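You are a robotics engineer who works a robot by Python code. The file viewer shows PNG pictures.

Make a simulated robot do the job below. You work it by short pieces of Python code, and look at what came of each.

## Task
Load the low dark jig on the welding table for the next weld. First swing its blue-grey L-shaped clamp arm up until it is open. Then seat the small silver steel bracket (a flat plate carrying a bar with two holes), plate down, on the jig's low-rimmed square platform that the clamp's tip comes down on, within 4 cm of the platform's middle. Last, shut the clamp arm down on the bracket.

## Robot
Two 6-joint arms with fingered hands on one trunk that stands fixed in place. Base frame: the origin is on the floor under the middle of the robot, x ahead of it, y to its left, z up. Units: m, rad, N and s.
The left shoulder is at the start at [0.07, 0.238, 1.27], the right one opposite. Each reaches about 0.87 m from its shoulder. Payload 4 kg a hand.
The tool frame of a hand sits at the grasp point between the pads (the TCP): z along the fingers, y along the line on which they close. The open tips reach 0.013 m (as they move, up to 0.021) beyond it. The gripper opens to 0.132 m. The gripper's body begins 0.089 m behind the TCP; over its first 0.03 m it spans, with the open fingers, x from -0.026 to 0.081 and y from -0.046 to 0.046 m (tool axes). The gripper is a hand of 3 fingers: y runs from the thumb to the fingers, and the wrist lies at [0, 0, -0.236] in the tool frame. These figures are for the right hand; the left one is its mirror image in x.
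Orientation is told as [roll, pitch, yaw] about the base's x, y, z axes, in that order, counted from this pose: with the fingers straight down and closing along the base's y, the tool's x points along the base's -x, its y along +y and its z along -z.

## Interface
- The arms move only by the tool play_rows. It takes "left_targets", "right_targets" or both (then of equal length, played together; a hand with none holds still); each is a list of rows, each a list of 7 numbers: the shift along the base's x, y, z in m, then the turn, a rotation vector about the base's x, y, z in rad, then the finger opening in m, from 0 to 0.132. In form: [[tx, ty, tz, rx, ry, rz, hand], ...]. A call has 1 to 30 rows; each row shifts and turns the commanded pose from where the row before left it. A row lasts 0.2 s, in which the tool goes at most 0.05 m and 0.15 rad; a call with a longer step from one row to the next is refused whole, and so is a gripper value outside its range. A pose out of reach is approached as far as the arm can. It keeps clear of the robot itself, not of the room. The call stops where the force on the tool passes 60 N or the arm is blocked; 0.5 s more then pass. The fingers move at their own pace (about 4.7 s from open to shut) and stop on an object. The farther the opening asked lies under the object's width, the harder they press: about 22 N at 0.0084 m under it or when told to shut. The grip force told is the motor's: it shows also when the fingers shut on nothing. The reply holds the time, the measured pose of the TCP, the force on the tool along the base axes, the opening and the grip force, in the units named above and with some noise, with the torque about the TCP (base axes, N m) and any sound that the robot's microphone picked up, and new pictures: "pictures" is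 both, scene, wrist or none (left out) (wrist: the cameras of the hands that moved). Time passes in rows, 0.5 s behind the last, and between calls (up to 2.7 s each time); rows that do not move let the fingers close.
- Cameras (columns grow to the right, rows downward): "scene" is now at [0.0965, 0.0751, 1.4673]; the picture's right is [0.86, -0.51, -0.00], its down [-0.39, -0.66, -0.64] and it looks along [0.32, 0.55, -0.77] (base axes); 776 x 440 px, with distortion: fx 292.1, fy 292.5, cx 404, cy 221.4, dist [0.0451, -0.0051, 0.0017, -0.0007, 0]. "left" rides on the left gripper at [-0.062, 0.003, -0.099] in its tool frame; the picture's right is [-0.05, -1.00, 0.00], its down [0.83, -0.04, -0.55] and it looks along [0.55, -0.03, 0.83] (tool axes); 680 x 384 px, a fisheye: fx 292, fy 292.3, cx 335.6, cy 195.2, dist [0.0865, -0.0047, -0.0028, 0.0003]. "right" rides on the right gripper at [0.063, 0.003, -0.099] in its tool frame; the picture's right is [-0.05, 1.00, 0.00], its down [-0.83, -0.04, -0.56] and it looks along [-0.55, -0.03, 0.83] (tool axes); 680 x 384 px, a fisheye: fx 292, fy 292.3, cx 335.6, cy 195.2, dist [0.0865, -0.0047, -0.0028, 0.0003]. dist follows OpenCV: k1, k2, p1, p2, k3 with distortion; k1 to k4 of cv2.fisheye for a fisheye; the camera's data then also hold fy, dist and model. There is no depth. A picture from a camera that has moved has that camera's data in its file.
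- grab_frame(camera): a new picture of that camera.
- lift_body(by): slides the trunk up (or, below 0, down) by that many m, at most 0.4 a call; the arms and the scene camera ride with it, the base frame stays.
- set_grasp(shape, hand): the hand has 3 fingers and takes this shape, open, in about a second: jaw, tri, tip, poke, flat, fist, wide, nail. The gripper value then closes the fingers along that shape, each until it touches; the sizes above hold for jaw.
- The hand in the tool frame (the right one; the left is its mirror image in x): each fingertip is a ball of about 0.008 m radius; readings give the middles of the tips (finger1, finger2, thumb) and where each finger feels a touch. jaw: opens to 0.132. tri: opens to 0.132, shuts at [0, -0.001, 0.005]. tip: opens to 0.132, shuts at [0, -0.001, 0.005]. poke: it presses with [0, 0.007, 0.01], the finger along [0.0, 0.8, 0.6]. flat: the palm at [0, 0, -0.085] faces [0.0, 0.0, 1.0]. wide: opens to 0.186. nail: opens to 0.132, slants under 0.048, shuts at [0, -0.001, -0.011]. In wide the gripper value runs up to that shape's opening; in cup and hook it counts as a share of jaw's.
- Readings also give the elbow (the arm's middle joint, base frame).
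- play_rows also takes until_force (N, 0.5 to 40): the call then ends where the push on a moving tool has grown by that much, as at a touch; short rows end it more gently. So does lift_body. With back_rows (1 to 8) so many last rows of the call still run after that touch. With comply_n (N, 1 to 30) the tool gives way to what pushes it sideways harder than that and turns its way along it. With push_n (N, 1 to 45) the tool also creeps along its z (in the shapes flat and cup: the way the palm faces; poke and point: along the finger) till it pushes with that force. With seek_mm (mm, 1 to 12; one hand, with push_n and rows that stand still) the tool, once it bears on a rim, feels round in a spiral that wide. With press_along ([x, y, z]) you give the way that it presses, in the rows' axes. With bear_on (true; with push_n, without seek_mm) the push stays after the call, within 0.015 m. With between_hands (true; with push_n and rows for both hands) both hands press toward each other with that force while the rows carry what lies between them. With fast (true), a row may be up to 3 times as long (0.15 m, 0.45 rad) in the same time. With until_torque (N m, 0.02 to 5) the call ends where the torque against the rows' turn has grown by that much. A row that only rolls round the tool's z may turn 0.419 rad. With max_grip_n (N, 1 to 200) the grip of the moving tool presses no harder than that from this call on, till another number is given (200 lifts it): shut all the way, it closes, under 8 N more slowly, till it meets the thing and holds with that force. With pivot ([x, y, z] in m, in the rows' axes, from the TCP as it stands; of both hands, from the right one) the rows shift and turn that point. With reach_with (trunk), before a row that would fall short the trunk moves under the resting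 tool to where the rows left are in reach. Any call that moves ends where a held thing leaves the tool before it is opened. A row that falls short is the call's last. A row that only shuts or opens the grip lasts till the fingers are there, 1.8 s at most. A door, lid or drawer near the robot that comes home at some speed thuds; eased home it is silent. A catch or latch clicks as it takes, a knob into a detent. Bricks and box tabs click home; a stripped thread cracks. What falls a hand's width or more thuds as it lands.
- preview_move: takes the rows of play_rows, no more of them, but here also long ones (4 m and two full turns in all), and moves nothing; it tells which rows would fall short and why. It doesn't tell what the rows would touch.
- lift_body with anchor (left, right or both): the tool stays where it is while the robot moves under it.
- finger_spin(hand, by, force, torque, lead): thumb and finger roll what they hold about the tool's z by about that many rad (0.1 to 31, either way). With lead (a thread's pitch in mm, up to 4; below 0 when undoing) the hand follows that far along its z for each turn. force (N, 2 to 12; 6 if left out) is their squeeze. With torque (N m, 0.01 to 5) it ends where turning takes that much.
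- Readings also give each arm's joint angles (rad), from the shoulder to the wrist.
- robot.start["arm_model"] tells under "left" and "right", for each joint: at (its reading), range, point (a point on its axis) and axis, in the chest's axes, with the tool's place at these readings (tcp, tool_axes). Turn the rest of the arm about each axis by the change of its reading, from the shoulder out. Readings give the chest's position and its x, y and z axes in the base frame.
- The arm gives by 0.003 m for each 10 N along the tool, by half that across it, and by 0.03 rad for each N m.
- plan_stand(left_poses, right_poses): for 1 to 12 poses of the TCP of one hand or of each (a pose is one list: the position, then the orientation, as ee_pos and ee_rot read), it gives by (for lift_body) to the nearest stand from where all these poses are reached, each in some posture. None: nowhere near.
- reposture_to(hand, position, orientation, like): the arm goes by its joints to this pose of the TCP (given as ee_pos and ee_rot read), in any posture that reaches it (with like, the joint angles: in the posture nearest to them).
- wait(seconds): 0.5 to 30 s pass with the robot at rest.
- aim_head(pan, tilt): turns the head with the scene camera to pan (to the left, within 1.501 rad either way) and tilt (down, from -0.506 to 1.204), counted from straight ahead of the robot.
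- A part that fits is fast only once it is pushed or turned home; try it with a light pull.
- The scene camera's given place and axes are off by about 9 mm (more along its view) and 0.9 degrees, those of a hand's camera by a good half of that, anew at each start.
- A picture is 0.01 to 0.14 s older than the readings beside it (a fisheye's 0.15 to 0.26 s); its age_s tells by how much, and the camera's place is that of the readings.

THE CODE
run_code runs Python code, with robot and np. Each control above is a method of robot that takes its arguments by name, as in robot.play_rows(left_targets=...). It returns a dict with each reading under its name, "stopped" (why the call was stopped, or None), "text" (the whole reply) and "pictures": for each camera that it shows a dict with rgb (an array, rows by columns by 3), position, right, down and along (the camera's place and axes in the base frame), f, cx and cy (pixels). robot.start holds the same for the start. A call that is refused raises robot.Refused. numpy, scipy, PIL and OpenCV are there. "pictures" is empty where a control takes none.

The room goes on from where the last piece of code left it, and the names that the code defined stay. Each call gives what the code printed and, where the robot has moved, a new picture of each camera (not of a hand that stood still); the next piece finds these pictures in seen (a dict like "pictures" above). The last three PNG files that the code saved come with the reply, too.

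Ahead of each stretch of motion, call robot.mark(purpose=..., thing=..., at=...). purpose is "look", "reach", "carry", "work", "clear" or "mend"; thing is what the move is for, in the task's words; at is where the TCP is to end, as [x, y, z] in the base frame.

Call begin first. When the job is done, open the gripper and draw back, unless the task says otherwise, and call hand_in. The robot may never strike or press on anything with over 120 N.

Request:
begin()

```text
The code runs in /workdir/runs/start0.
time: 0.0
left_ee_pos: [0.2655, 0.3628, 1.2641]
left_ee_rot: [0.001, 0.001, 0.0]
left_contact_force: [-0.3, -0.6, -0.5]
left_ft_torque: [0.0, -0.03, 0.01]
left_width: 0.1317
left_finger_force: 0.0
left_shape: jaw
left_fingertips: [[-0.0117, 0.0744, 0.0045], [0.0125, 0.0744, 0.0047], [0.0003, -0.0749, 0.0046]]
left_joint angles: [0.635, 2.105, 0.0, 2.26, -0.787, 1.768, -0.979]
left_elbow: [-0.0037, 0.5144, 1.4203]
right_ee_pos: [0.6167, 0.0044, 1.2649]
right_ee_rot: [-0.001, 0.0, 0.0]
right_contact_force: [-0.6, 0.5, -0.9]
right_ft_torque: [0.01, 0.0, 0.01]
right_width: 0.1319
right_finger_force: 0.0
right_shape: jaw
right_fingertips: [[0.0115, 0.0739, 0.005], [-0.0123, 0.0742, 0.0043], [-0.0004, -0.0748, 0.0037]]
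right_joint angles: [1.904, -0.386, 0.0, 0.134, 0.136, -2.009, -1.145]
right_elbow: [0.3424, -0.1146, 1.3948]
trunk travel left (down, up): [-0.716, 0.224]
chest position: [0.0028, 0.0023, 1.2706]
chest axes: [[1.0, -0.0002, -0.0022], [0.0002, 1.0, -0.0015], [0.0022, 0.0015, 1.0]]
head pan, tilt: [1.035, 0.88]
at 0 s; pictures: scene, right, left
```

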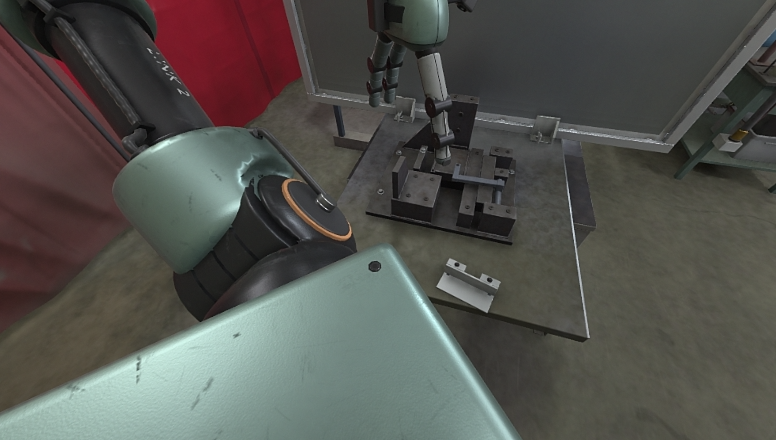

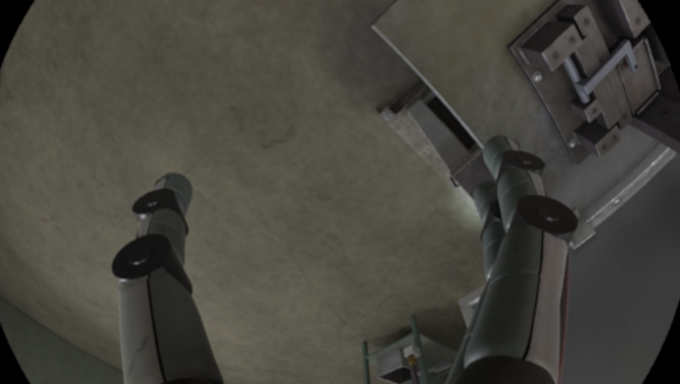

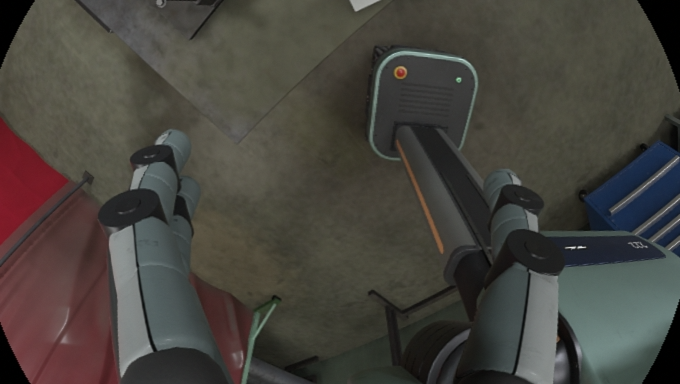

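```python
from PIL import Image
import cv2, json
S=robot.start
print(S.keys())
for k,p in S['pictures'].items():
    print(k,{a:b for a,b in p.items() if a!='rgb'})
print(S['arm_model'])
def crop(p,box,name,s=5):
    im=Image.fromarray(p['rgb']).crop(box); im=im.resize((im.width*s,im.height*s),Image.BICUBIC); im.save(name)
crop(S['pictures']['scene'],(350,80,610,350),'a.png',4)
crop(S['pictures']['right'],(480,0,680,200),'b.png',5)
```

```text
dict_keys(['stopped', 'text', 'time', 'left_ee_pos', 'left_ee_rot', 'left_contact_force', 'left_ft_torque', 'left_width', 'left_finger_force', 'left_shape', 'left_fingertips', 'left_joint angles', 'left_elbow', 'right_ee_pos', 'right_ee_rot', 'right_contact_force', 'right_ft_torque', 'right_width', 'right_finger_force', 'right_shape', 'right_fingertips', 'right_joint angles', 'right_elbow', 'trunk travel left (down, up)', 'chest position', 'chest axes', 'head pan, tilt', 'pictures', 'arm_model'])
scene {'position': array([0.0965, 0.0751, 1.4673]), 'right': array([ 0.86  , -0.5102, -0.0011]), 'down': array([-0.3946, -0.6637, -0.6355]), 'along': array([ 0.3235,  0.547 , -0.7721]), 'f': 292.1, 'cx': 404.0, 'cy': 221.4, 'fy': 292.5, 'dist': array([ 0.0451, -0.0051,  0.0017, -0.0007,  0.    ]), 'model': 'radial', 'age_s': 0.1}
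right {'position': array([0.5547, 0.0069, 1.3629]), 'right': array([ 5.190e-02,  9.986e-01, -2.000e-04]), 'down': array([ 0.8318, -0.0431,  0.5534]), 'along': array([ 0.5527, -0.0289, -0.8329]), 'f': 292.0, 'cx': 335.6, 'cy': 195.2, 'fy': 292.3, 'dist': array([ 0.0865, -0.0047, -0.0028,  0.0003]), 'model': 'fisheye', 'age_s': 0.226}
left {'position': array([0.3278, 0.3661, 1.3633]), 'right': array([ 5.120e-02, -9.987e-01,  5.000e-04]), 'down': array([-0.8306, -0.0424,  0.5554]), 'along': array([-0.5546, -0.0288, -0.8316]), 'f': 292.0, 'cx': 335.6, 'cy': 195.2, 'fy': 292.3, 'dist': array([ 0.0865, -0.0047, -0.0028,  0.0003]), 'model': 'fisheye', 'age_s': 0.187}
{'left': {'at': [0.63443, 2.10487, 0.0, 2.25985, -0.78645, 1.76837, -0.97913], 'range': [[-1.15192, 2.96706], [-0.40143, 2.56563], [0.0, 0.0], [0.03491, 2.51327], [-2.86234, 2.86234], [-2.00713, 2.00713], [-3.00197, 3.00197]], 'point': [[0.0672, 0.166, 0.0008], [0.0672, 0.2358, 0.0009], [0.0381, 0.3185, 0.0404], [-0.0057, 0.5114, 0.1504], [0.0847, 0.476, 0.1911], [0.2591, 0.3586, 0.2336], [0.2593, 0.3587, 0.1786]], 'axis': [[0.0, -1.0, -0.0015], [0.8041, -0.0009, 0.5945], [0.0, 0.0, 0.0], [0.5117, 0.5101, -0.6913], [-0.8131, 0.5475, -0.1978], [0.5579, 0.8299, 0.0036], [-0.0033, -0.0022, 1.0]], 'slides': [False, False, False, False, False, False, False], 'tcp': [0.2599, 0.3591, -0.0028], 'tool_axes': [[-1.0, 0.0002, -0.0033], [0.0002, 1.0, 0.0022], [0.0033, 0.0022, -1.0]]}, 'right': {'at': [1.90328, -0.38572, 0.0, 0.13369, 0.13614, -2.00957, -1.14581], 'range': [[-1.15192, 2.96706], [-0.40143, 2.56563], [0.0, 0.0], [0.03491, 2.51327], [-2.86234, 2.86234], [-2.00713, 2.00713], [-3.00197, 3.00197]], 'point': [[0.0672, -0.1698, 0.0003], [0.0672, -0.2396, 0.0002], [0.1514, -0.2034, 0.0295], [0.3379, -0.1191, 0.1262], [0.4343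, -0.08, 0.1426], [0.6109, -0.0002, 0.2345], [0.6111, -0.0001, 0.1795]], 'axis': [[0.0, -1.0, -0.0015], [0.3285, 0.0014, -0.9445], [0.0, 0.0, 0.0], [0.3554, -0.9267, 0.1222], [0.8235, 0.3723, 0.428], [0.4121, -0.9111, -0.0005], [0.003, 0.0019, -1.0]], 'slides': [False, False, False, False, False, False, False], 'tcp': [0.6116, 0.0003, -0.0019], 'tool_axes': [[-1.0, 0.0002, -0.003], [0.0002, 1.0, 0.0019], [0.003, 0.0019, -1.0]]}}
at 0 s; pictures: a.png, b.png
```

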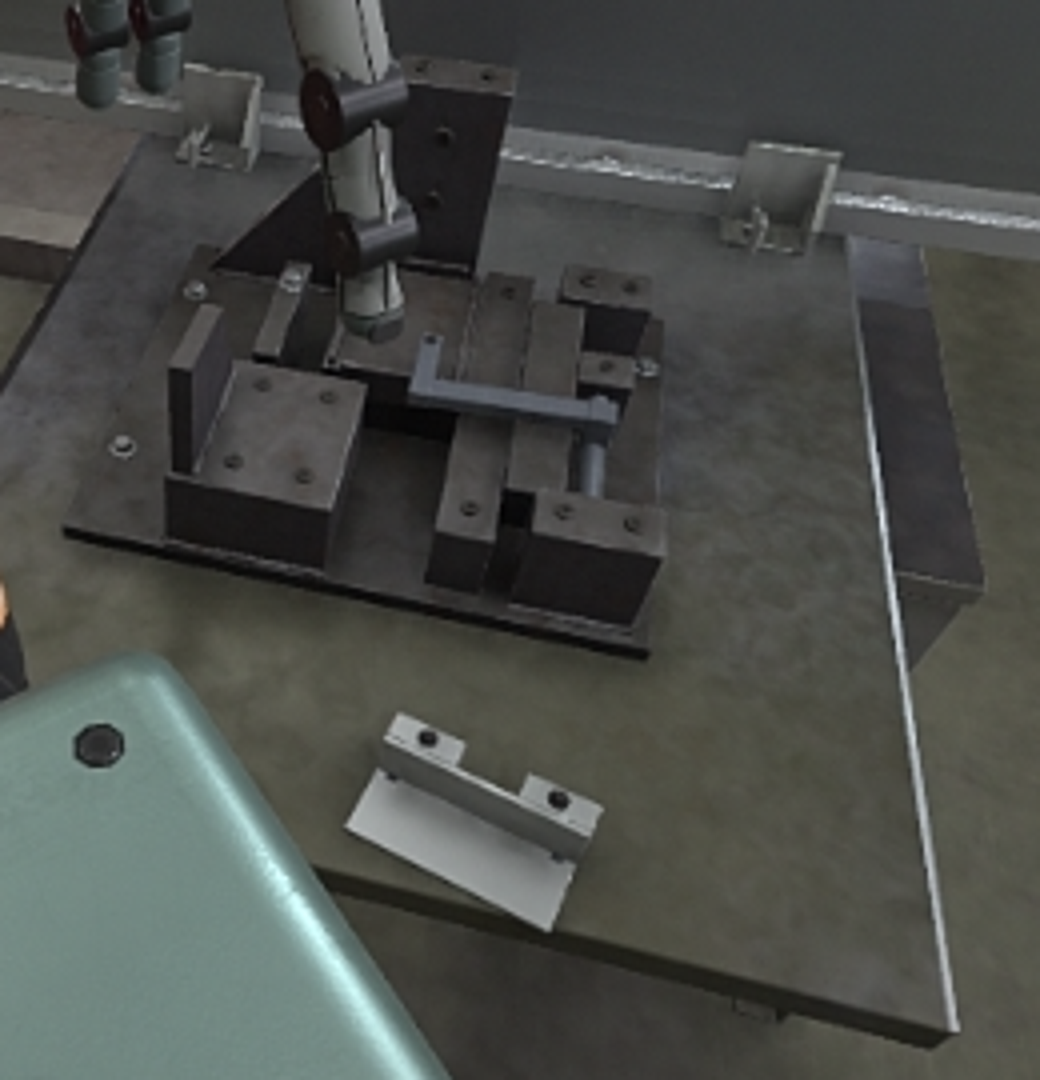

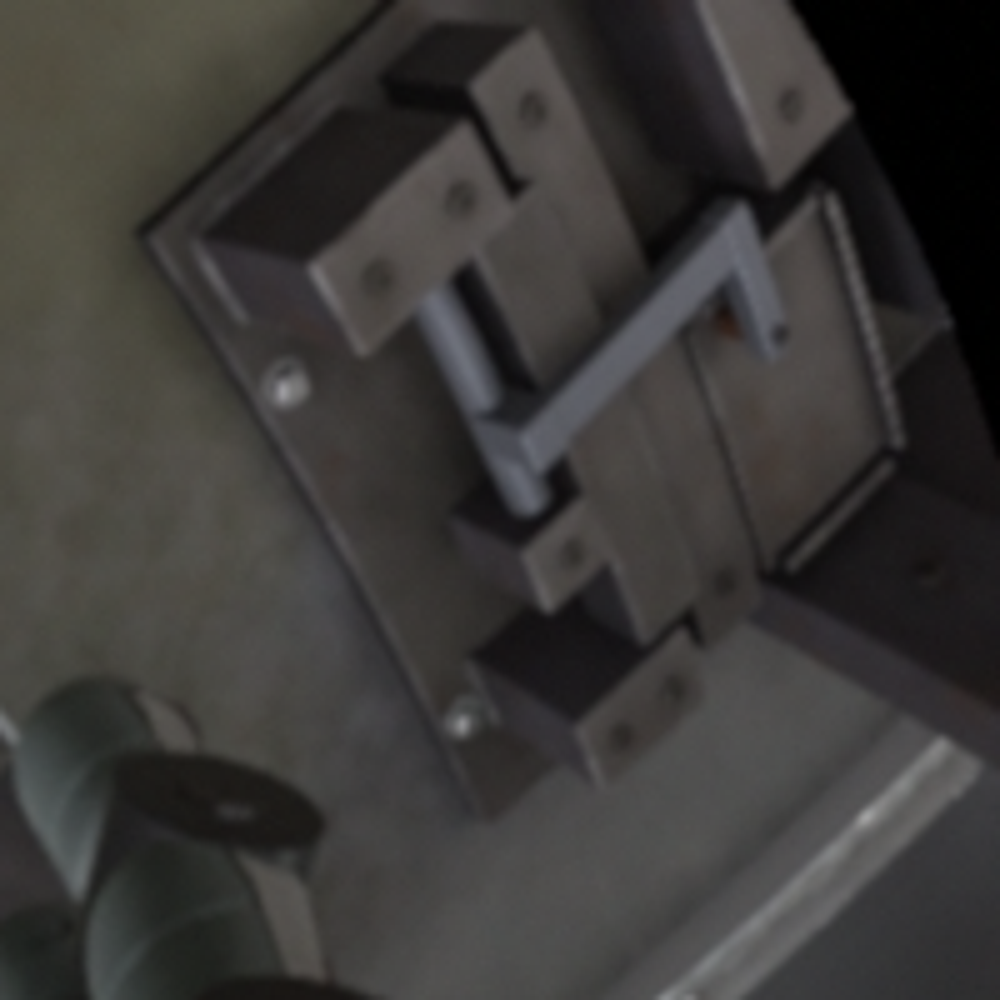

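```python
from scipy.spatial.transform import Rotation as Rot
from PIL import ImageDraw
def avg(cam,n=6):
    ps=[]
    for i in range(n):
        r=robot.grab_frame(camera=cam); ps.append(r['pictures'][cam])
    p=dict(ps[-1]); p['rgb']=np.mean([q['rgb'].astype(float) for q in ps],0).round().astype(np.uint8)
    for k in ('position','right','down','along'): p[k]=np.mean([q[k] for q in ps],0)
    return p
def KD(p): return np.array([[p['f'],0,p['cx']],[0,p.get('fy',p['f']),p['cy']],[0,0,1.]]),np.array(p['dist'],float)
def Rm(p): return np.array([p['right'],p['down'],p['along']]).T
def ray(p,uv):
    K,D=KD(p); a=np.array([[uv]],float)
    n=cv2.fisheye.undistortPoints(a,K,D[:4]) if p['model']=='fisheye' else cv2.undistortPoints(a,K,D)
    d=Rm(p)@np.array([*n.ravel(),1.]); return np.array(p['position']),d/np.linalg.norm(d)
def proj(p,P):
    P=np.atleast_2d(np.array(P,float)); K,D=KD(p); c=np.linalg.solve(Rm(p),(P-p['position']).T).T
    if p['model']=='fisheye':
        r=np.hypot(c[:,0],c[:,1]); th=np.arctan2(r,c[:,2]); td=th*(1+D[0]*th**2+D[1]*th**4+D[2]*th**6+D[3]*th**8)
        return np.c_[K[0,0]*td*c[:,0]/r+K[0,2],K[1,1]*td*c[:,1]/r+K[1,2]]
    return cv2.projectPoints(c,np.zeros(3),np.zeros(3),K,D)[0].reshape(-1,2)
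def tri(*obs):
    A=np.zeros((3,3));b=np.zeros(3);rs=[ray(p,uv) for p,uv in obs]
    for o,d in rs:
        M=np.eye(3)-np.outer(d,d);A+=M;b+=M@o
    P=np.linalg.solve(A,b)
    return P,[float(np.linalg.norm(np.cross(P-o,d))) for o,d in rs]
def onz(p,uv,z):
    o,d=ray(p,uv); return o+d*(z-o[2])/d[2]
def crop(p,box,name,s=5,g=1.0,pts=None,grid=10,lines=None):
    a=np.clip((p['rgb']/255.)**g*255,0,255).astype(np.uint8)
    im=Image.fromarray(a).crop(box); im=im.resize((im.width*s,im.height*s),Image.BICUBIC)
    d=ImageDraw.Draw(im)
    f=lambda u,v:((u-box[0]+.5)*s,(v-box[1]+.5)*s)
    if grid:
        for u in range(-(-box[0]//grid)*grid,box[2],grid):
            x,_=f(u,0); d.line([x,0,x,8],fill='yellow'); d.text((x+2,8),str(u),fill='yellow')
        for v in range(-(-box[1]//grid)*grid,box[3],grid):
            _,y=f(0,v); d.line([0,y,8,y],fill='yellow'); d.text((10,y-5),str(v),fill='yellow')
    if pts is not None:
        for u,v in pts:
            x,y=f(u,v); d.ellipse([x-3,y-3,x+3,y+3],outline='red')
    if lines is not None:
        for L in lines: d.line([f(u,v) for u,v in L],fill='lime')
    im.save(name)
sc0=avg('scene'); r0=avg('right'); l0=avg('left')
crop(sc0,(410,130,530,250),'a.png',9,0.7)
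crop(r0,(530,0,660,160),'b.png',7,0.7)
crop(sc0,(425,245,515,325),'c.png',11,0.9)
```

```text
at 0 s; pictures: a.png, b.png, c.png
```

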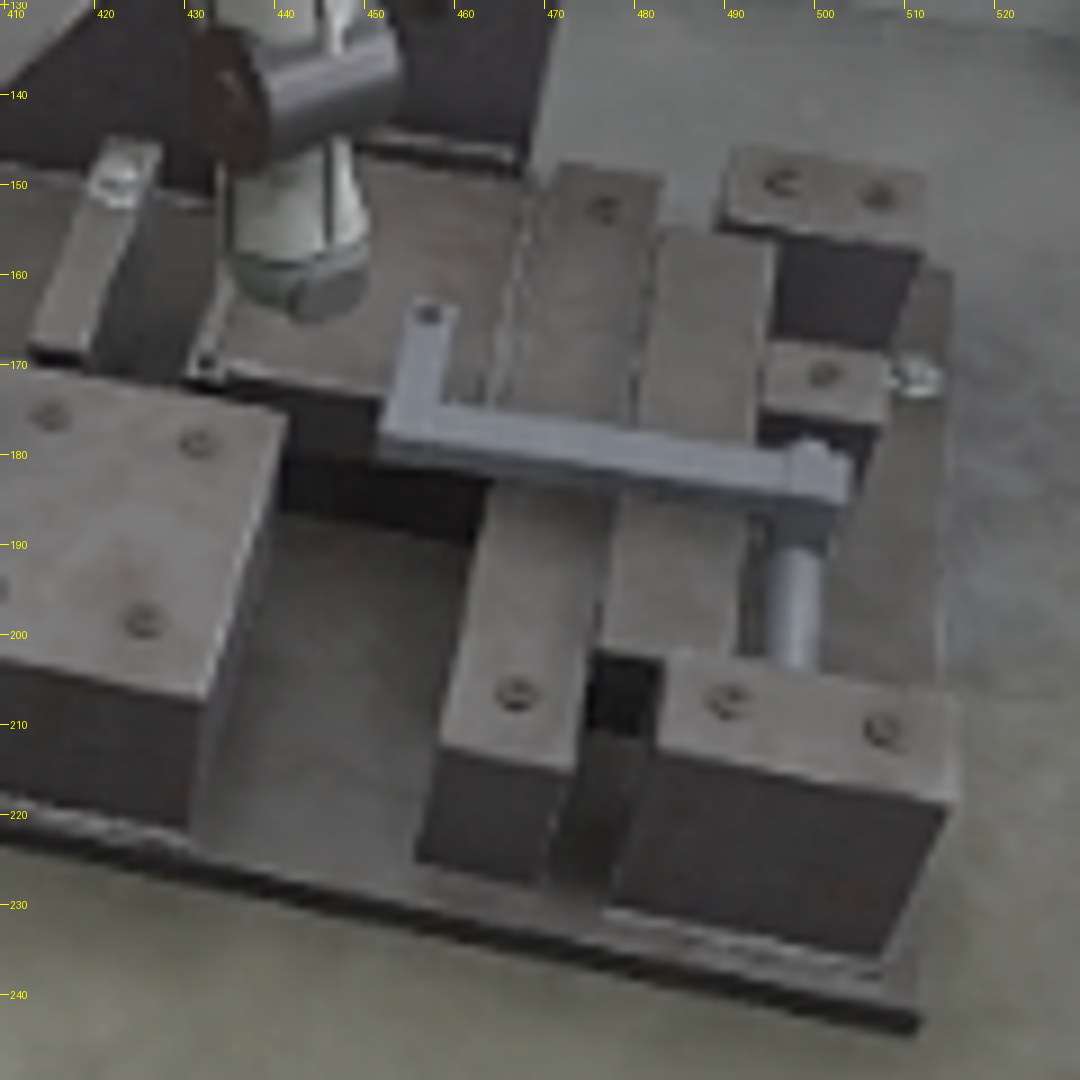

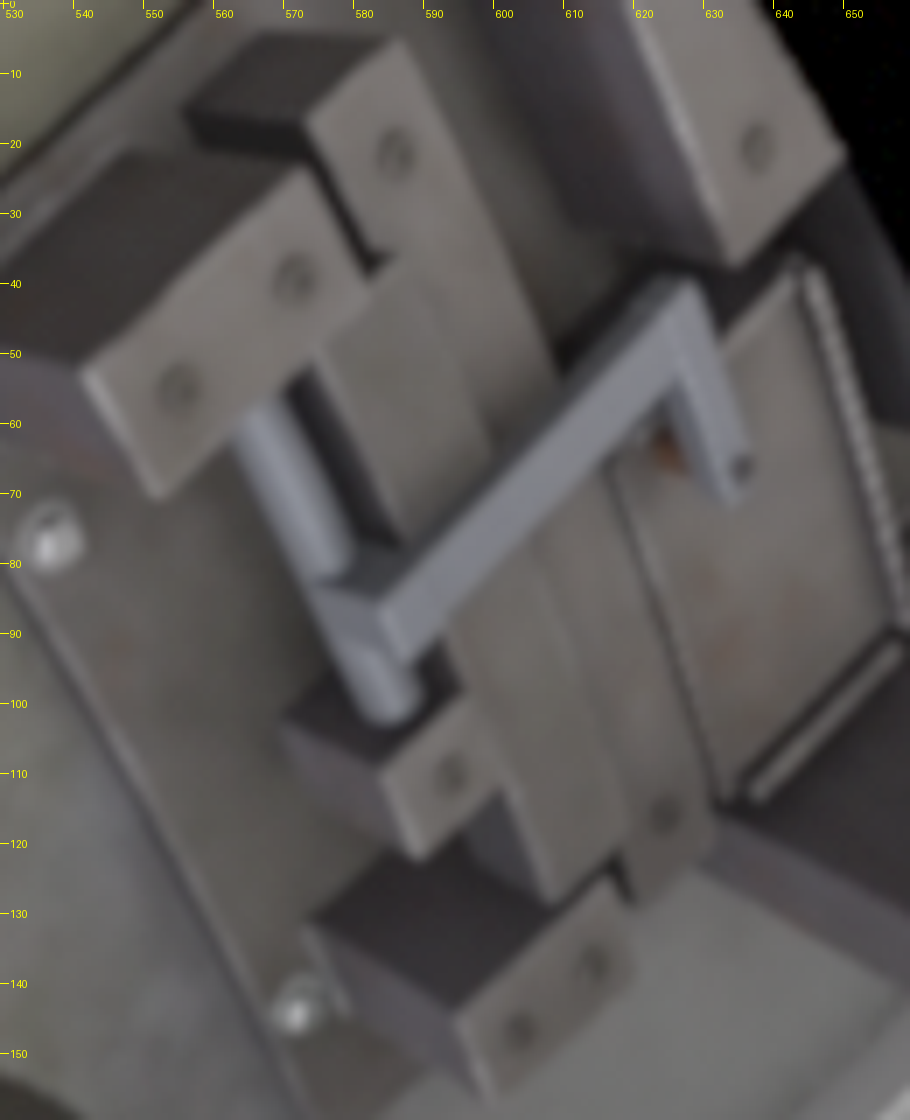

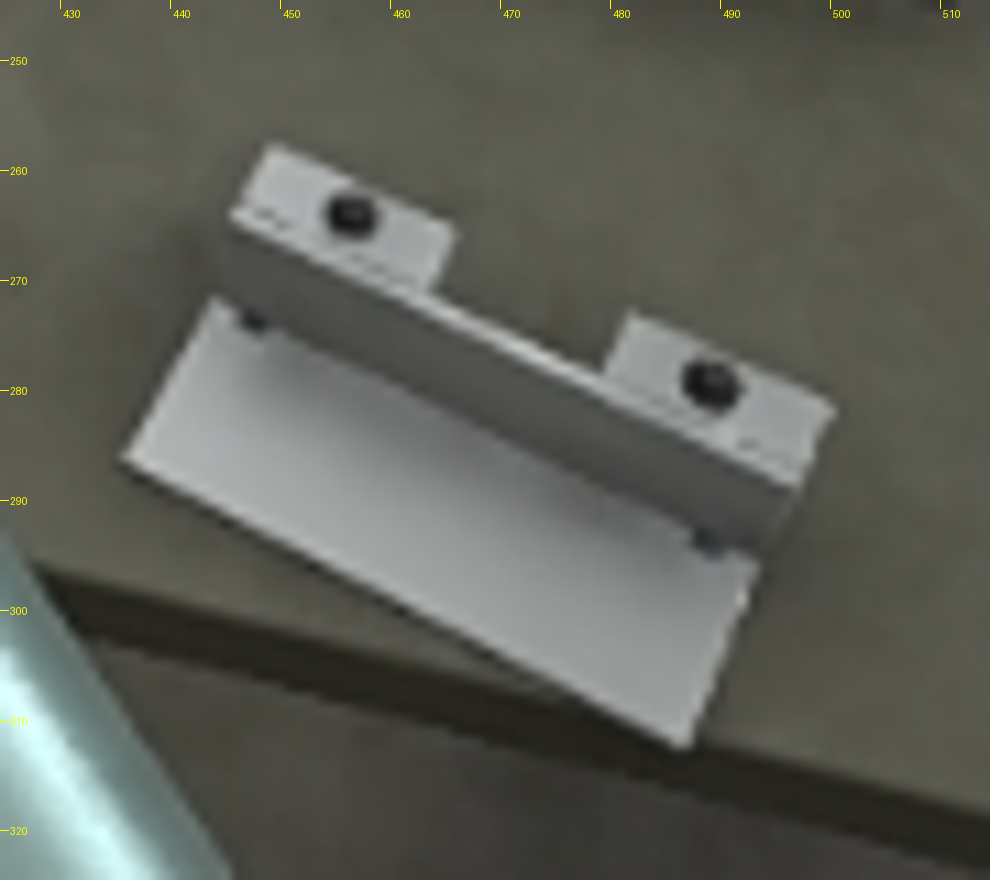

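```python
np.set_printoptions(precision=4,suppress=True,linewidth=150)
A=lambda x,y:(410+x/9-.5,130+y/9-.5)
B=lambda x,y:(530+x/7-.5,0+y/7-.5)
C=lambda x,y:(425+x/11-.5,245+y/11-.5)
M={'blk1_h1':(A(730,701),B(295,279)),'blk1_h2':(A(884,729),B(178,389)),'bar_h1':(A(516,694),B(395,153)),'bar_h2':(A(605,209),B(665,816)),
'blk2_h':(A(825,375),B(451,776)),'blk3_h1':(A(783,183),B(594,964)),'blk3_h2':(A(879,197),B(521,1031)),'big_h':(A(198,441),B(758,149)),
'tip_h':(A(430,314),B(741,466)),'arm_corner_out':(A(382,432),B(694,281)),'arm_corner_in':(A(441,402),B(683,371)),'arm_root_near':(A(848,503),B(379,614)),'arm_root_far':(A(851,460),B(402,661)),
'blk1_c':(A(954,806),B(83,374)),'blk1_c2':(A(657,748),B(303,166)),'bolt':(A(918,378),B(297,1008)),'big_c':(A(288,414),B(733,266)),'plat_nl':(A(200,372),B(800,262)),'plat_fr':(A(527,180),B(728,802)),
'base_c':(A(920,1015),(480+140/5-.5,235/5-.5)),
'table_c':((589,337),(374,26))}
W={}
for k,(a,b) in M.items():
    P,e=tri((sc0,a),(r0,b));W[k]=P;print(k,P,np.round(e,4))
crop(sc0,(330,80,610,350),'a.png',4,0.7,grid=20)
crop(l0,(60,0,420,160),'b.png',3,0.7,grid=20)
crop(r0,(350,0,680,260),'c.png',3,0.7,grid=20)
```

```text
blk1_h1 [0.5617 0.4113 0.8933] [0.0047 0.0047]
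blk1_h2 [0.5937 0.3808 0.8919] [0.0046 0.0046]
bar_h1 [0.5243 0.4586 0.8721] [0.0042 0.0042]
bar_h2 [0.6972 0.6265 0.8785] [0.0061 0.0061]
blk2_h [0.6876 0.5075 0.8928] [0.006 0.006]
blk3_h1 [0.7394 0.5874 0.8995] [0.007 0.007]
blk3_h2 [0.7628 0.5646 0.8991] [0.007 0.007]
big_h [0.4967 0.5923 0.8835] [0.0035 0.0035]
tip_h [0.5852 0.5883 0.9027] [0.0043 0.0043]
arm_corner_out [0.5386 0.5518 0.9009] [0.0047 0.0047]
arm_corner_in [0.5631 0.5533 0.9018] [0.005 0.005]
arm_root_near [0.6418 0.4517 0.9036] [0.0065 0.0065]
arm_root_far [0.6536 0.4637 0.9054] [0.0057 0.0057]
blk1_c [0.593  0.3513 0.8892] [0.0057 0.0057]
blk1_c2 [0.5335 0.41   0.8907] [0.0051 0.0051]
bolt [0.7926 0.5453 0.8192] [0.0078 0.0078]
big_c [0.5308 0.5895 0.8831] [0.0045 0.0045]
plat_nl [0.5233 0.6293 0.8755] [0.0049 0.0049]
plat_fr [0.6909 0.6615 0.8731] [0.0077 0.0077]
base_c [0.5958 0.334  0.8032] [0.0046 0.0046]
table_c [0.5682 0.0672 0.7893] [0.0089 0.0089]
at 0 s; pictures: a.png, b.png, c.png
```

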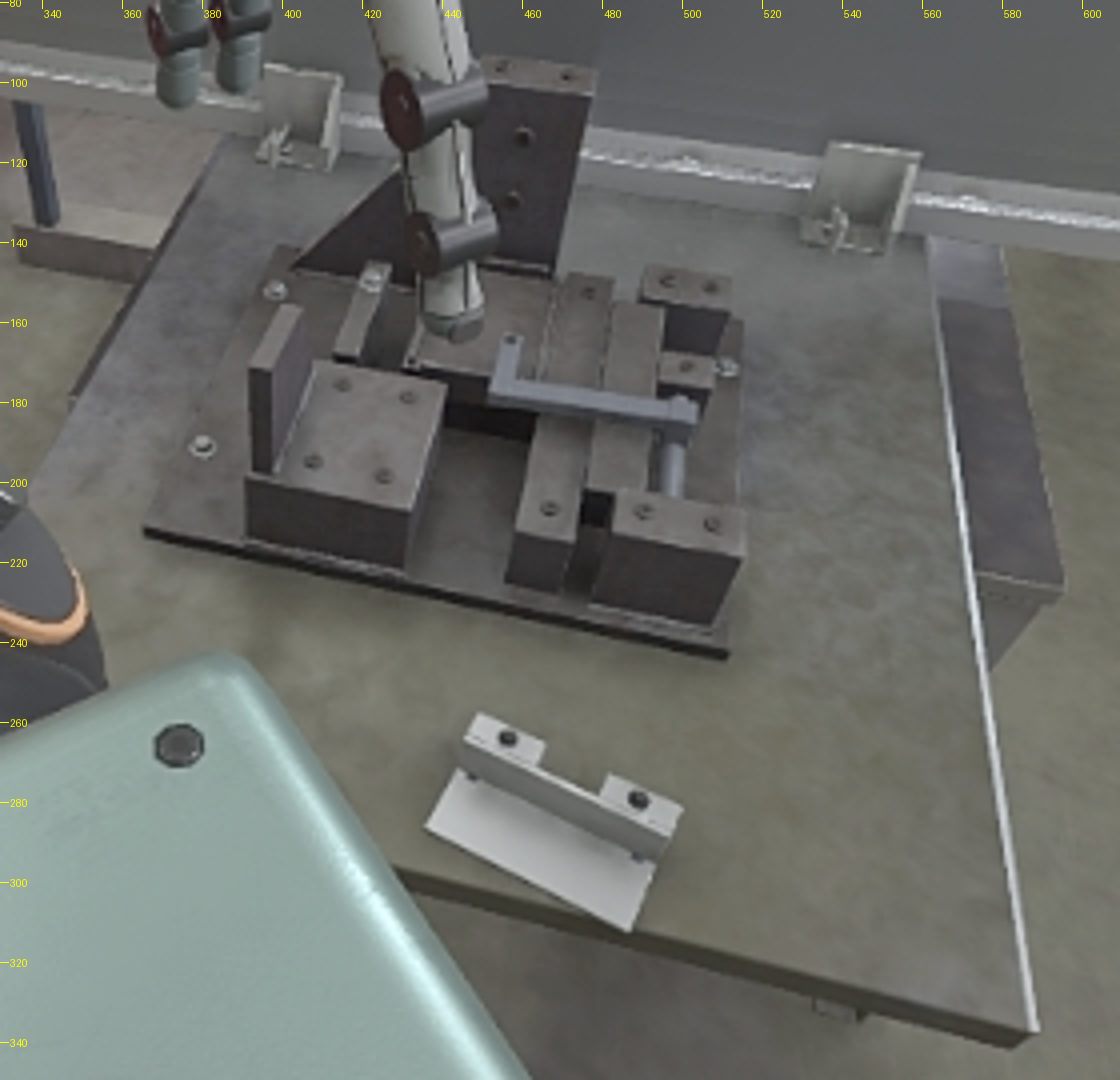

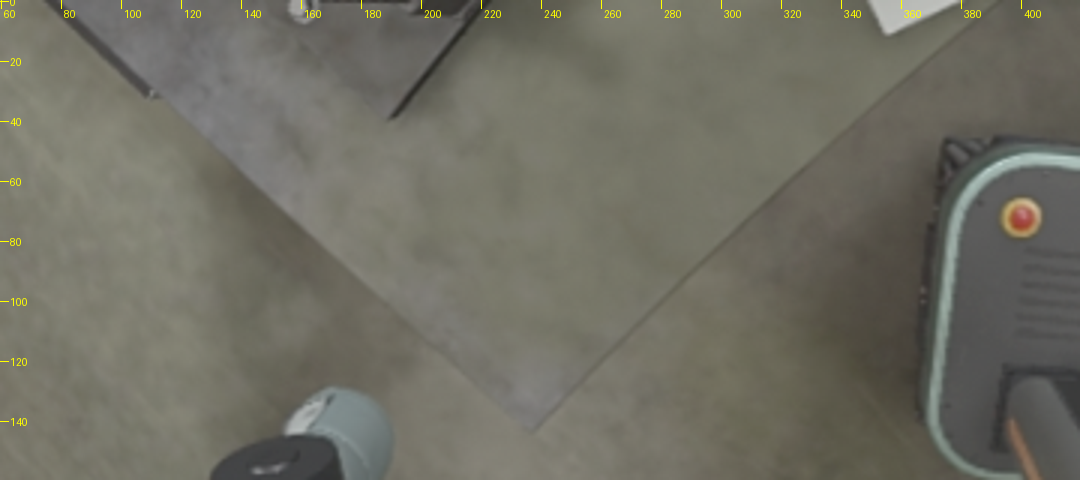

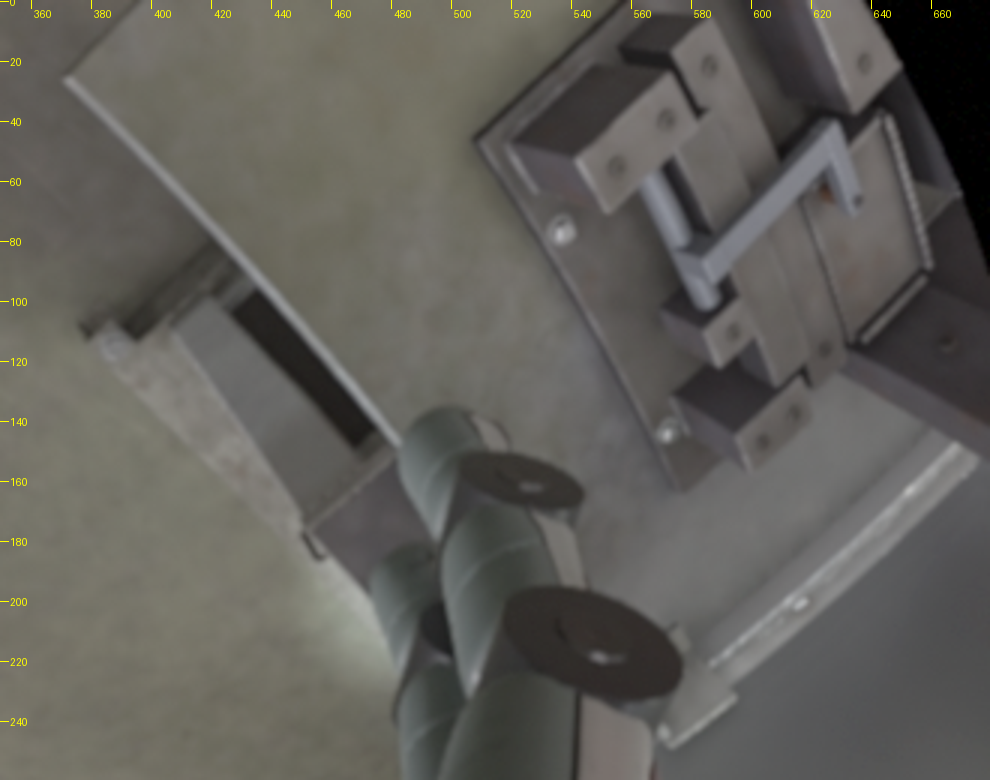

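```python
from scipy.optimize import least_squares
def adj(p,x):
    q=dict(p); R=Rm(p); U,_,Vt=np.linalg.svd(R); R=U@Vt
    R2=R@Rot.from_rotvec(x[:3]).as_matrix(); q['position']=np.array(p['position'])+R@x[3:6]
    q['right'],q['down'],q['along']=R2.T; return q
views={'sc0':(sc0,'scene'),'r0':(r0,'right'),'l0':(l0,'left')}
OB={k:{'sc0':a,'r0':b} for k,(a,b) in M.items()}
OB['table_c']={'sc0':(330+1039/4-.5,80+1031/4-.5),'r0':(350+63/3-.5,80/3-.5)}
OB['base_l']={'sc0':(330+143/4-.5,80+526/4-.5),'l0':(60+387/3-.5,118/3-.5)}
OB['bolt_l']={'sc0':(330+202/4-.5,80+446/4-.5),'l0':(60+303/3-.5,8/3-.5)}
OB['br_nl']={'sc0':C(120,458),'l0':(60+886/3-.5,36/3-.5)}
SAMEZ=[['blk1_h1','blk1_h2','blk1_c','blk1_c2'],['bar_h1','bar_h2'],['base_c','base_l'],['plat_nl','plat_fr']]
def BA(verbose=True):
    cams=['scene','right','left']; ks=[k for k in OB if len(OB[k])>1]
    P0=[tri(*[(views[v][0],uv) for v,uv in OB[k].items()])[0] for k in ks]
    def res(x):
        X={c:x[6*i:6*i+6] for i,c in enumerate(cams)}; P=dict(zip(ks,x[18:].reshape(-1,3))); r=[]
        for v,(p,c) in views.items():
            kk=[k for k in ks if v in OB[k]]
            if kk: r+=list((proj(adj(p,X[c]),[P[k] for k in kk])-np.array([OB[k][v] for k in kk])).ravel()/(0.5 if c=='scene' else 0.7))
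        for c in cams:
            s=1 if c=='scene' else .55
            r+=list(X[c][:3]/(0.009*s))+list(X[c][3:]/(np.array([.004,.004,.007])*s))
        for g in SAMEZ:
            z=np.array([P[k][2] for k in g if k in P]); r+=list((z-z.mean())/0.001)
        return np.array(r)
    o=least_squares(res,np.r_[np.zeros(18),np.ravel(P0)],loss='soft_l1',x_scale=0.01)
    X={c:o.x[6*i:6*i+6] for i,c in enumerate(cams)}; P=dict(zip(ks,o.x[18:].reshape(-1,3)))
    if verbose:
        print(X,o.cost)
        for k in ks: print(k,P[k],[round(float(np.linalg.norm(proj(adj(views[v][0],X[views[v][1]]),P[k])[0]-uv)),1) for v,uv in OB[k].items()])
    return X,P
X,W=BA()
for a,b in [('bar_h1','bar_h2'),('base_l','base_c'),('arm_corner_out','arm_root_near')]:
    d=W[b]-W[a];print(a,b,np.degrees(np.arctan2(d[1],d[0])),np.linalg.norm(d))
sca=adj(sc0,X['scene'])
zt=W['br_nl'][2]
for n,uv in dict(nl=C(120,458),nr=C(688,750),fl=C(215,295),fr=C(758,563)).items(): print(n,onz(sca,uv,zt))
for h in (0.03,0.04,0.05):
  print(h,[onz(sca,uv,zt+h) for uv in (C(229,214),C(797,490),C(272,142),C(836,407))])
```

```text
{'scene': array([ 0.0082,  0.0002, -0.0145, -0.0001,  0.0012,  0.0023]), 'right': array([ 0.003 , -0.004 ,  0.0006,  0.    ,  0.0001, -0.0003]), 'left': array([ 0.0003, -0.0001, -0.0006, -0.    ,  0.0001, -0.0008])} 6.594102381219782
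blk1_h1 [0.5631 0.4146 0.894 ] [0.3, 0.3]
blk1_h2 [0.5947 0.3835 0.8939] [0.4, 0.4]
bar_h1 [0.525  0.4605 0.8746] [0.2, 0.3]
bar_h2 [0.7012 0.6363 0.8748] [0.1, 0.1]
blk2_h [0.6902 0.5136 0.8921] [0.1, 0.1]
blk3_h1 [0.7439 0.5969 0.8965] [0.2, 0.2]
blk3_h2 [0.7676 0.5739 0.8962] [0.1, 0.1]
big_h [0.4975 0.5964 0.8832] [0.3, 0.4]
tip_h [0.5868 0.5942 0.9016] [0.3, 0.3]
arm_corner_out [0.5397 0.5563 0.9006] [0.0, 0.0]
arm_corner_in [0.5645 0.5583 0.9012] [0.1, 0.1]
arm_root_near [0.6437 0.4563 0.904 ] [0.3, 0.4]
arm_root_far [0.6555 0.4685 0.9056] [0.0, 0.1]
blk1_c [0.5934 0.3529 0.8936] [0.2, 0.3]
blk1_c2 [0.5342 0.4118 0.8937] [0.2, 0.2]
bolt [0.7969 0.5529 0.8175] [0.1, 0.2]
big_c [0.5319 0.5943 0.8825] [0.0, 0.1]
plat_nl [0.525  0.6365 0.8726] [0.2, 0.4]
plat_fr [0.6934 0.6694 0.8722] [0.7, 0.6]
base_c [0.5959 0.3349 0.8093] [0.5, 0.6]
table_c [0.5682 0.0658 0.8013] [0.2, 0.5]
base_l [0.2953 0.6405 0.8093] [0.1, 0.1]
bolt_l [0.3691 0.6874 0.8178] [0.0, 0.0]
br_nl [0.3422 0.3329 0.8013] [0.1, 0.1]
bar_h1 bar_h2 44.93600995032132 0.2489920278468069
base_l base_c -45.46815178750422 0.4286433811187296
arm_corner_out arm_root_near -43.9073747181075 0.14429486604161515
nl [0.3423 0.3328 0.8013]
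nr [0.4093 0.2169 0.8013]
fl [0.3853 0.3566 0.8013]
fr [0.4509 0.2421 0.8013]
0.03 [array([0.3873, 0.3596, 0.8313]), array([0.4535, 0.2433, 0.8313]), array([0.4073, 0.3706, 0.8313]), array([0.4744, 0.2541, 0.8313])]
0.04 [array([0.3827, 0.3551, 0.8413]), array([0.4479, 0.2407, 0.8413]), array([0.4024, 0.3659, 0.8413]), array([0.4684, 0.2513, 0.8413])]
0.05 [array([0.3781, 0.3506, 0.8513]), array([0.4422, 0.238 , 0.8513]), array([0.3975, 0.3613, 0.8513]), array([0.4625, 0.2485, 0.8513])]
at 0 s; pictures: none, as the robot has not moved
```

```python
ang=np.radians(-45.2); U=np.array([np.cos(ang),np.sin(ang),0]); V=np.array([-np.sin(ang),np.cos(ang),0]); Z=np.array([0,0,1.])
J=np.array([U,V,Z]).T
j2w=lambda *a: J@np.array(a,float).ravel()
w2j=lambda P: J.T@np.array(P)
for k in W: print(k,w2j(W[k]))
def ortho(p,z,ur,vr,name,res=0.0004,g=0.7,J=J,step=0.02):
    us=np.arange(ur[0],ur[1],res); vs=np.arange(vr[1],vr[0],-res); uu,vv=np.meshgrid(us,vs)
    P=np.c_[uu.ravel(),vv.ravel(),np.full(uu.size,z)]@J.T
    if p['model']=='fisheye': q=proj(p,P)
    else:
        K,D=KD(p); c=np.linalg.solve(Rm(p),(P-p['position']).T).T; x=c[:,0]/c[:,2];y=c[:,1]/c[:,2];r2=x*x+y*y;k=1+D[0]*r2+D[1]*r2**2
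        q=np.c_[K[0,0]*(x*k+2*D[2]*x*y+D[3]*(r2+2*x*x))+K[0,2],K[1,1]*(y*k+D[2]*(r2+2*y*y)+2*D[3]*x*y)+K[1,2]]
    q=q.reshape(*uu.shape,2).astype(np.float32)
    a=cv2.remap(p['rgb'],q[...,0],q[...,1],cv2.INTER_CUBIC); a=((a/255.)**g*255).astype(np.uint8)
    im=Image.fromarray(a); d=ImageDraw.Draw(im)
    gu=np.arange(np.ceil(ur[0]/step)*step,ur[1],step); gv=np.arange(np.ceil(vr[0]/step)*step,vr[1],step)
    for u in gu:
        x=(u-ur[0])/res; d.text((x-10,2),'%.2f'%u,fill='yellow')
        for v in gv:
            y=(vr[1]-v)/res; d.line([x-2,y,x+2,y],fill='yellow'); d.line([x,y-2,x,y+2],fill='yellow')
    for v in gv: d.text((2,(vr[1]-v)/res-5),'%.2f'%v,fill='yellow')
    im.save(name)
ra=adj(r0,X['right'])
ortho(sca,0.872,(-0.2,0.2),(0.64,1.02),'a.png'); ortho(ra,0.872,(-0.2,0.2),(0.64,1.02),'b.png')
```

```text
blk1_h1 [0.1025 0.6917 0.894 ]
blk1_h2 [0.1469 0.6922 0.8939]
bar_h1 [0.0432 0.697  0.8746]
bar_h2 [0.0426 0.946  0.8748]
blk2_h [0.1219 0.8516 0.8921]
blk3_h1 [0.1006 0.9484 0.8965]
blk3_h2 [0.1336 0.9491 0.8962]
big_h [-0.0726  0.7733  0.8832]
tip_h [-0.0082  0.8351  0.9016]
arm_corner_out [-0.0144  0.775   0.9006]
arm_corner_in [0.0016 0.794  0.9012]
arm_root_near [0.1298 0.7782 0.904 ]
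arm_root_far [0.1295 0.7953 0.9056]
blk1_c [0.1677 0.6697 0.8936]
blk1_c2 [0.0842 0.6692 0.8937]
bolt [0.1692 0.955  0.8175]
big_c [-0.0469  0.7962  0.8825]
plat_nl [-0.0817  0.821   0.8726]
plat_fr [0.0136 0.9637 0.8722]
base_c [0.1822 0.6588 0.8093]
table_c [0.3537 0.4495 0.8013]
base_l [-0.2464  0.6608  0.8093]
bolt_l [-0.2277  0.7463  0.8178]
br_nl [0.0049 0.4774 0.8013]
at 0 s; pictures: a.png, b.png
```

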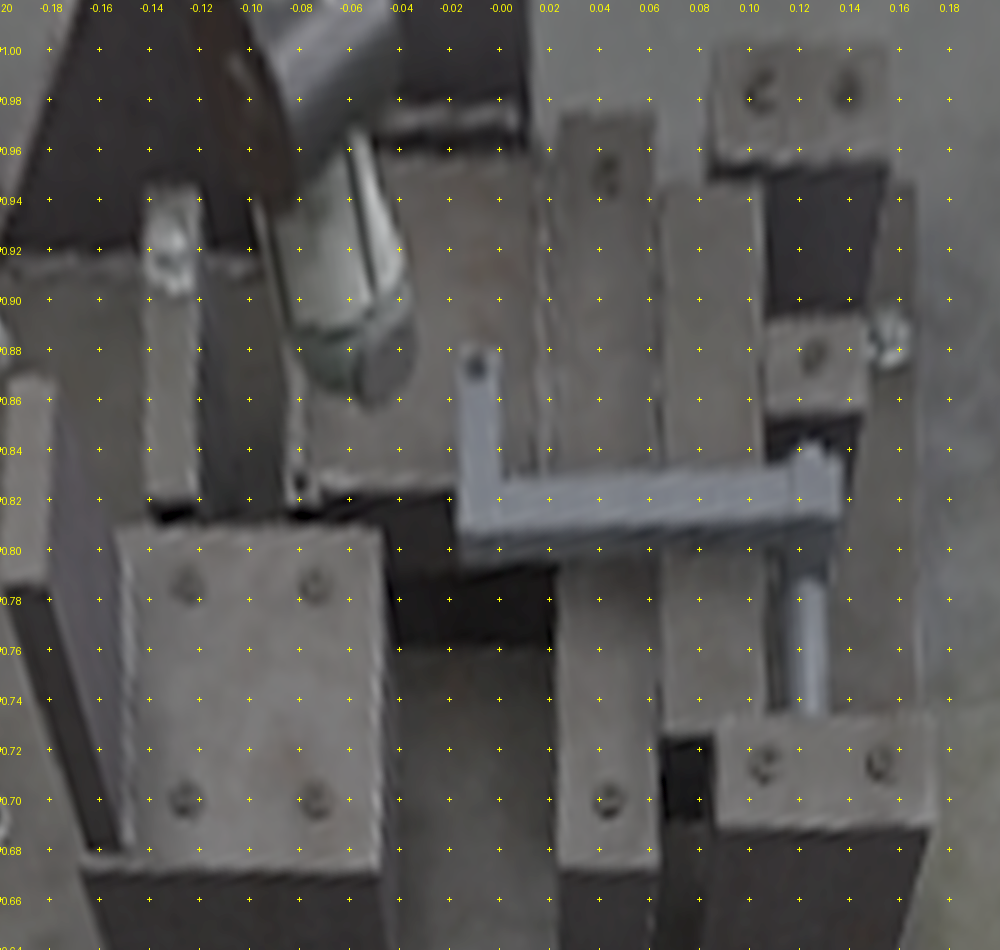

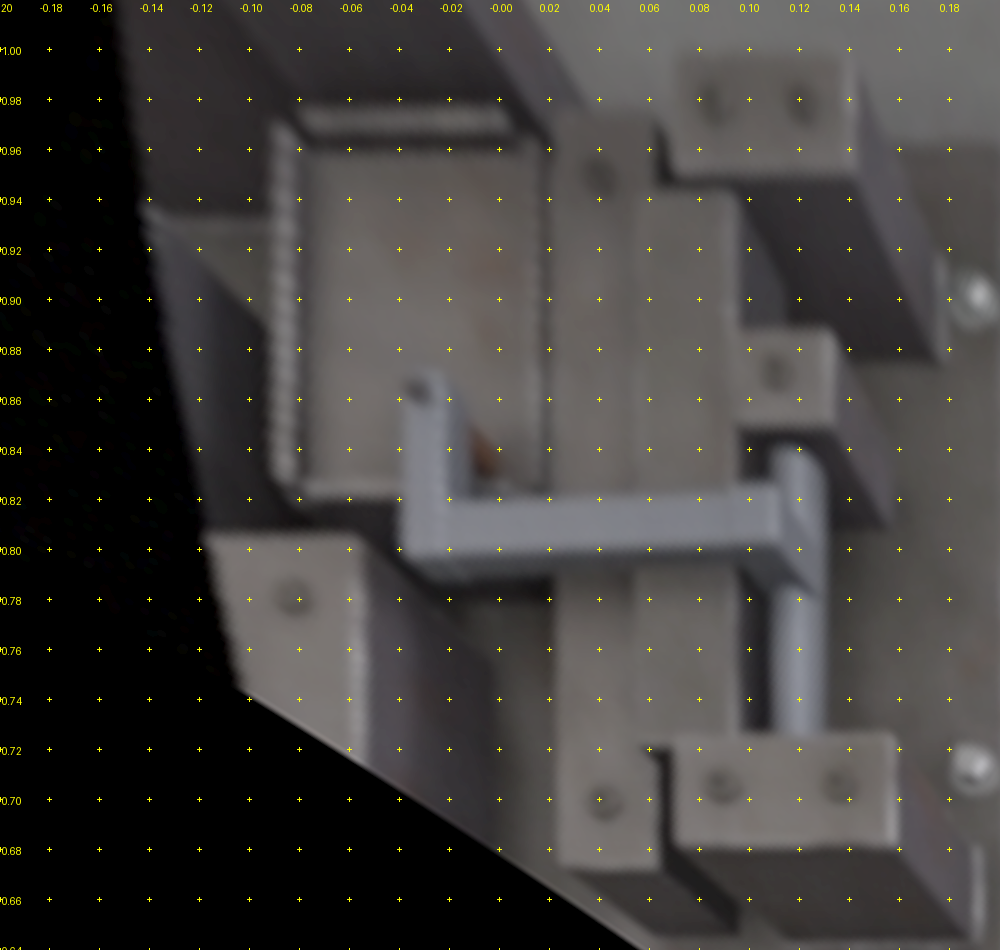

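```python
AM=S['arm_model']['left']; RNG=np.array(AM['range']); AX=np.array(AM['axis']); PT=np.array(AM['point']); Q0=np.array(AM['at'])
CH=np.array(S['chest position']); CHR=np.array(S['chest axes']).T
def fk(q,dz=0):
    R=np.eye(3);t=np.zeros(3);pts=[]
    for i in range(7):
        pts.append(R@PT[i]+t)
        if i==2: continue
        Ri=Rot.from_rotvec(AX[i]/np.linalg.norm(AX[i])*(q[i]-Q0[i])).as_matrix()
        t=t+R@(PT[i]-Ri@PT[i]); R=R@Ri
    o=CH+[0,0,dz]
    return CHR@(R@AM['tcp']+t)+o, CHR@R@np.array(AM['tool_axes']).T, np.array(pts)@CHR.T+o
IDX=[0,1,3,4,5,6]
def ik(P,R,q0,dz=0,lim=True):
    def f(x):
        q=np.zeros(7);q[IDX]=x;p,r,_=fk(q,dz)
        return np.r_[p-P,0.2*Rot.from_matrix(r@R.T).as_rotvec()]
    lo,hi=RNG[IDX,0].copy(),RNG[IDX,1].copy()
    if not lim: lo[[3,5]]=-9;hi[[3,5]]=9
    o=least_squares(f,np.clip(np.array(q0)[IDX],lo+1e-3,hi-1e-3),bounds=(lo,hi))
    q=np.zeros(7);q[IDX]=o.x; return q,np.linalg.norm(o.fun)
R0=np.diag([-1.,1,-1])
def rpy2R(r): return Rot.from_euler('xyz',r).as_matrix()@R0
def R2rpy(R): return Rot.from_matrix(R@R0.T).as_euler('xyz')
def rv(a,deg): return Rot.from_rotvec(np.array(a)*np.radians(deg)).as_matrix()
def interp(P0,Ra,P1,Rb,n):
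    w=Rot.from_matrix(Rb@Ra.T).as_rotvec()
    return [(P0+(P1-P0)*k/n,Rot.from_rotvec(w*k/n).as_matrix()@Ra) for k in range(1,n+1)]
def track(path,q,dz=0,lim=False,every=1,show=True):
    for i,(P,R) in enumerate(path):
        q,e=ik(P,R,q,dz,lim)
        if show and (i%every==0 or i==len(path)-1): print(i,q.round(2),round(e,4),'elbow',w2j(fk(q,dz)[2][3]).round(2))
    return q
H=j2w(0.123,0.785,0.8775)
Ps,Rs=np.array(S['left_ee_pos']),rpy2R(S['left_ee_rot'])
for name,yaw in (('thumb under',-45.2),('thumb top',134.8)):
  for dz in (0,-0.12):
    print(name,dz)
    Rg=rv(U,60)@rv(Z,yaw)@R0; Pg=j2w(0.0,0.785,0.894)
    q=track(interp(Ps,Rs,Pg,Rg,12),Q0,dz,every=6)
    q=track([(H+rv(V,a)@(Pg-H),rv(V,a)@Rg) for a in range(0,121,10)],q,dz,every=3)
```

```text
thumb under 0
0 [ 0.57  1.98  0.    2.3  -0.99  1.77 -0.97] 0.0 elbow [-0.36  0.39  1.39]
6 [ 0.06  1.2   0.    2.3  -2.46  1.86 -1.48] 0.0 elbow [-0.31  0.45  1.16]
11 [-0.02  0.6   0.    1.71 -3.41  1.04 -2.07] 0.0 elbow [-0.23  0.36  1.01]
0 [-0.02  0.6   0.    1.71 -3.41  1.04 -2.07] 0.0 elbow [-0.23  0.36  1.01]
3 [ 0.21  0.36  0.    1.68 -3.75  1.32 -2.66] 0.0 elbow [-0.14  0.36  0.98]
6 [ 0.42  0.11  0.    1.44 -4.26  1.33 -3.05] 0.0 elbow [-0.04  0.35  0.99]
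9 [ 0.61 -0.02  0.    0.98 -4.73  1.32 -3.16] 0.0 elbow [0.03 0.36 1.02]
12 [ 0.91 -0.06  0.    0.19 -5.09  1.42 -3.08] 0.0131 elbow [0.09 0.4  1.1 ]
thumb under -0.12
0 [ 0.47  2.57  0.    1.98 -0.6   1.67 -1.42] 0.0005 elbow [-0.31  0.27  1.4 ]
6 [ 0.06  2.1   0.    2.26 -1.75  1.35 -1.23] 0.0 elbow [-0.3   0.43  1.31]
11 [-0.82  2.31  0.    1.95 -2.74  1.01 -0.65] 0.0 elbow [-0.16  0.51  1.28]
0 [-0.82  2.31  0.    1.95 -2.74  1.01 -0.65] 0.0 elbow [-0.16  0.51  1.28]
3 [-0.77  2.57  0.    1.92 -2.36  1.07 -1.16] 0.018 elbow [-0.1   0.49  1.32]
6 [-0.72  2.57  0.    1.97 -2.47  1.17 -1.61] 0.0812 elbow [-0.1   0.48  1.33]
9 [-0.8   2.57  0.    1.98 -2.77  1.34 -2.  ] 0.1399 elbow [-0.09  0.49  1.32]
12 [-0.98  2.57  0.    1.9  -3.1   1.5  -2.47] 0.1789 elbow [-0.07  0.51  1.27]
thumb top 0
0 [ 0.74  1.65  0.    2.28 -1.05  2.01 -0.59] 0.0109 elbow [-0.34  0.45  1.31]
6 [-0.13  1.57  0.    2.3  -2.28  1.35  0.61] 0.0623 elbow [-0.33  0.46  1.27]
11 [-0.02  0.6   0.    1.71 -3.41  1.04  1.07] 0.0 elbow [-0.23  0.36  1.01]
0 [-0.02  0.6   0.    1.71 -3.41  1.04  1.07] 0.0 elbow [-0.23  0.36  1.01]
3 [ 0.21  0.36  0.    1.68 -3.75  1.32  0.48] 0.0 elbow [-0.14  0.36  0.98]
6 [ 0.42  0.11  0.    1.44 -4.26  1.33  0.09] 0.0 elbow [-0.04  0.35  0.99]
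9 [ 0.61 -0.02  0.    0.98 -4.73  1.32 -0.02] 0.0 elbow [0.03 0.36 1.02]
12 [ 0.91 -0.06  0.    0.19 -5.09  1.42  0.06] 0.0131 elbow [0.09 0.4  1.1 ]
thumb top -0.12
0 [ 0.55  2.42  0.    1.97 -0.61  1.69 -1.13] 0.0 elbow [-0.34  0.3   1.37]
6 [ 0.36  1.57  0.    2.22 -1.89  1.61  0.35] 0.0544 elbow [-0.33  0.46  1.16]
11 [ 0.05  0.83  0.    1.95 -3.16  1.32  1.05] 0.0 elbow [-0.26  0.41  0.94]
0 [ 0.05  0.83  0.    1.95 -3.16  1.32  1.05] 0.0 elbow [-0.26  0.41  0.94]
3 [ 0.36  0.45  0.    1.87 -3.63  1.57  0.28] 0.0 elbow [-0.13  0.41  0.89]
6 [ 0.55  0.13  0.    1.63 -4.18  1.47 -0.2 ] 0.0 elbow [-0.02  0.38  0.9 ]
9 [ 0.65 -0.03  0.    1.29 -4.64  1.33 -0.38] 0.0 elbow [0.04 0.37 0.91]
12 [ 0.74 -0.08  0.    0.86 -5.02  1.3  -0.43] 0.0 elbow [0.07 0.37 0.94]
at 0 s; pictures: none, as the robot has not moved
```

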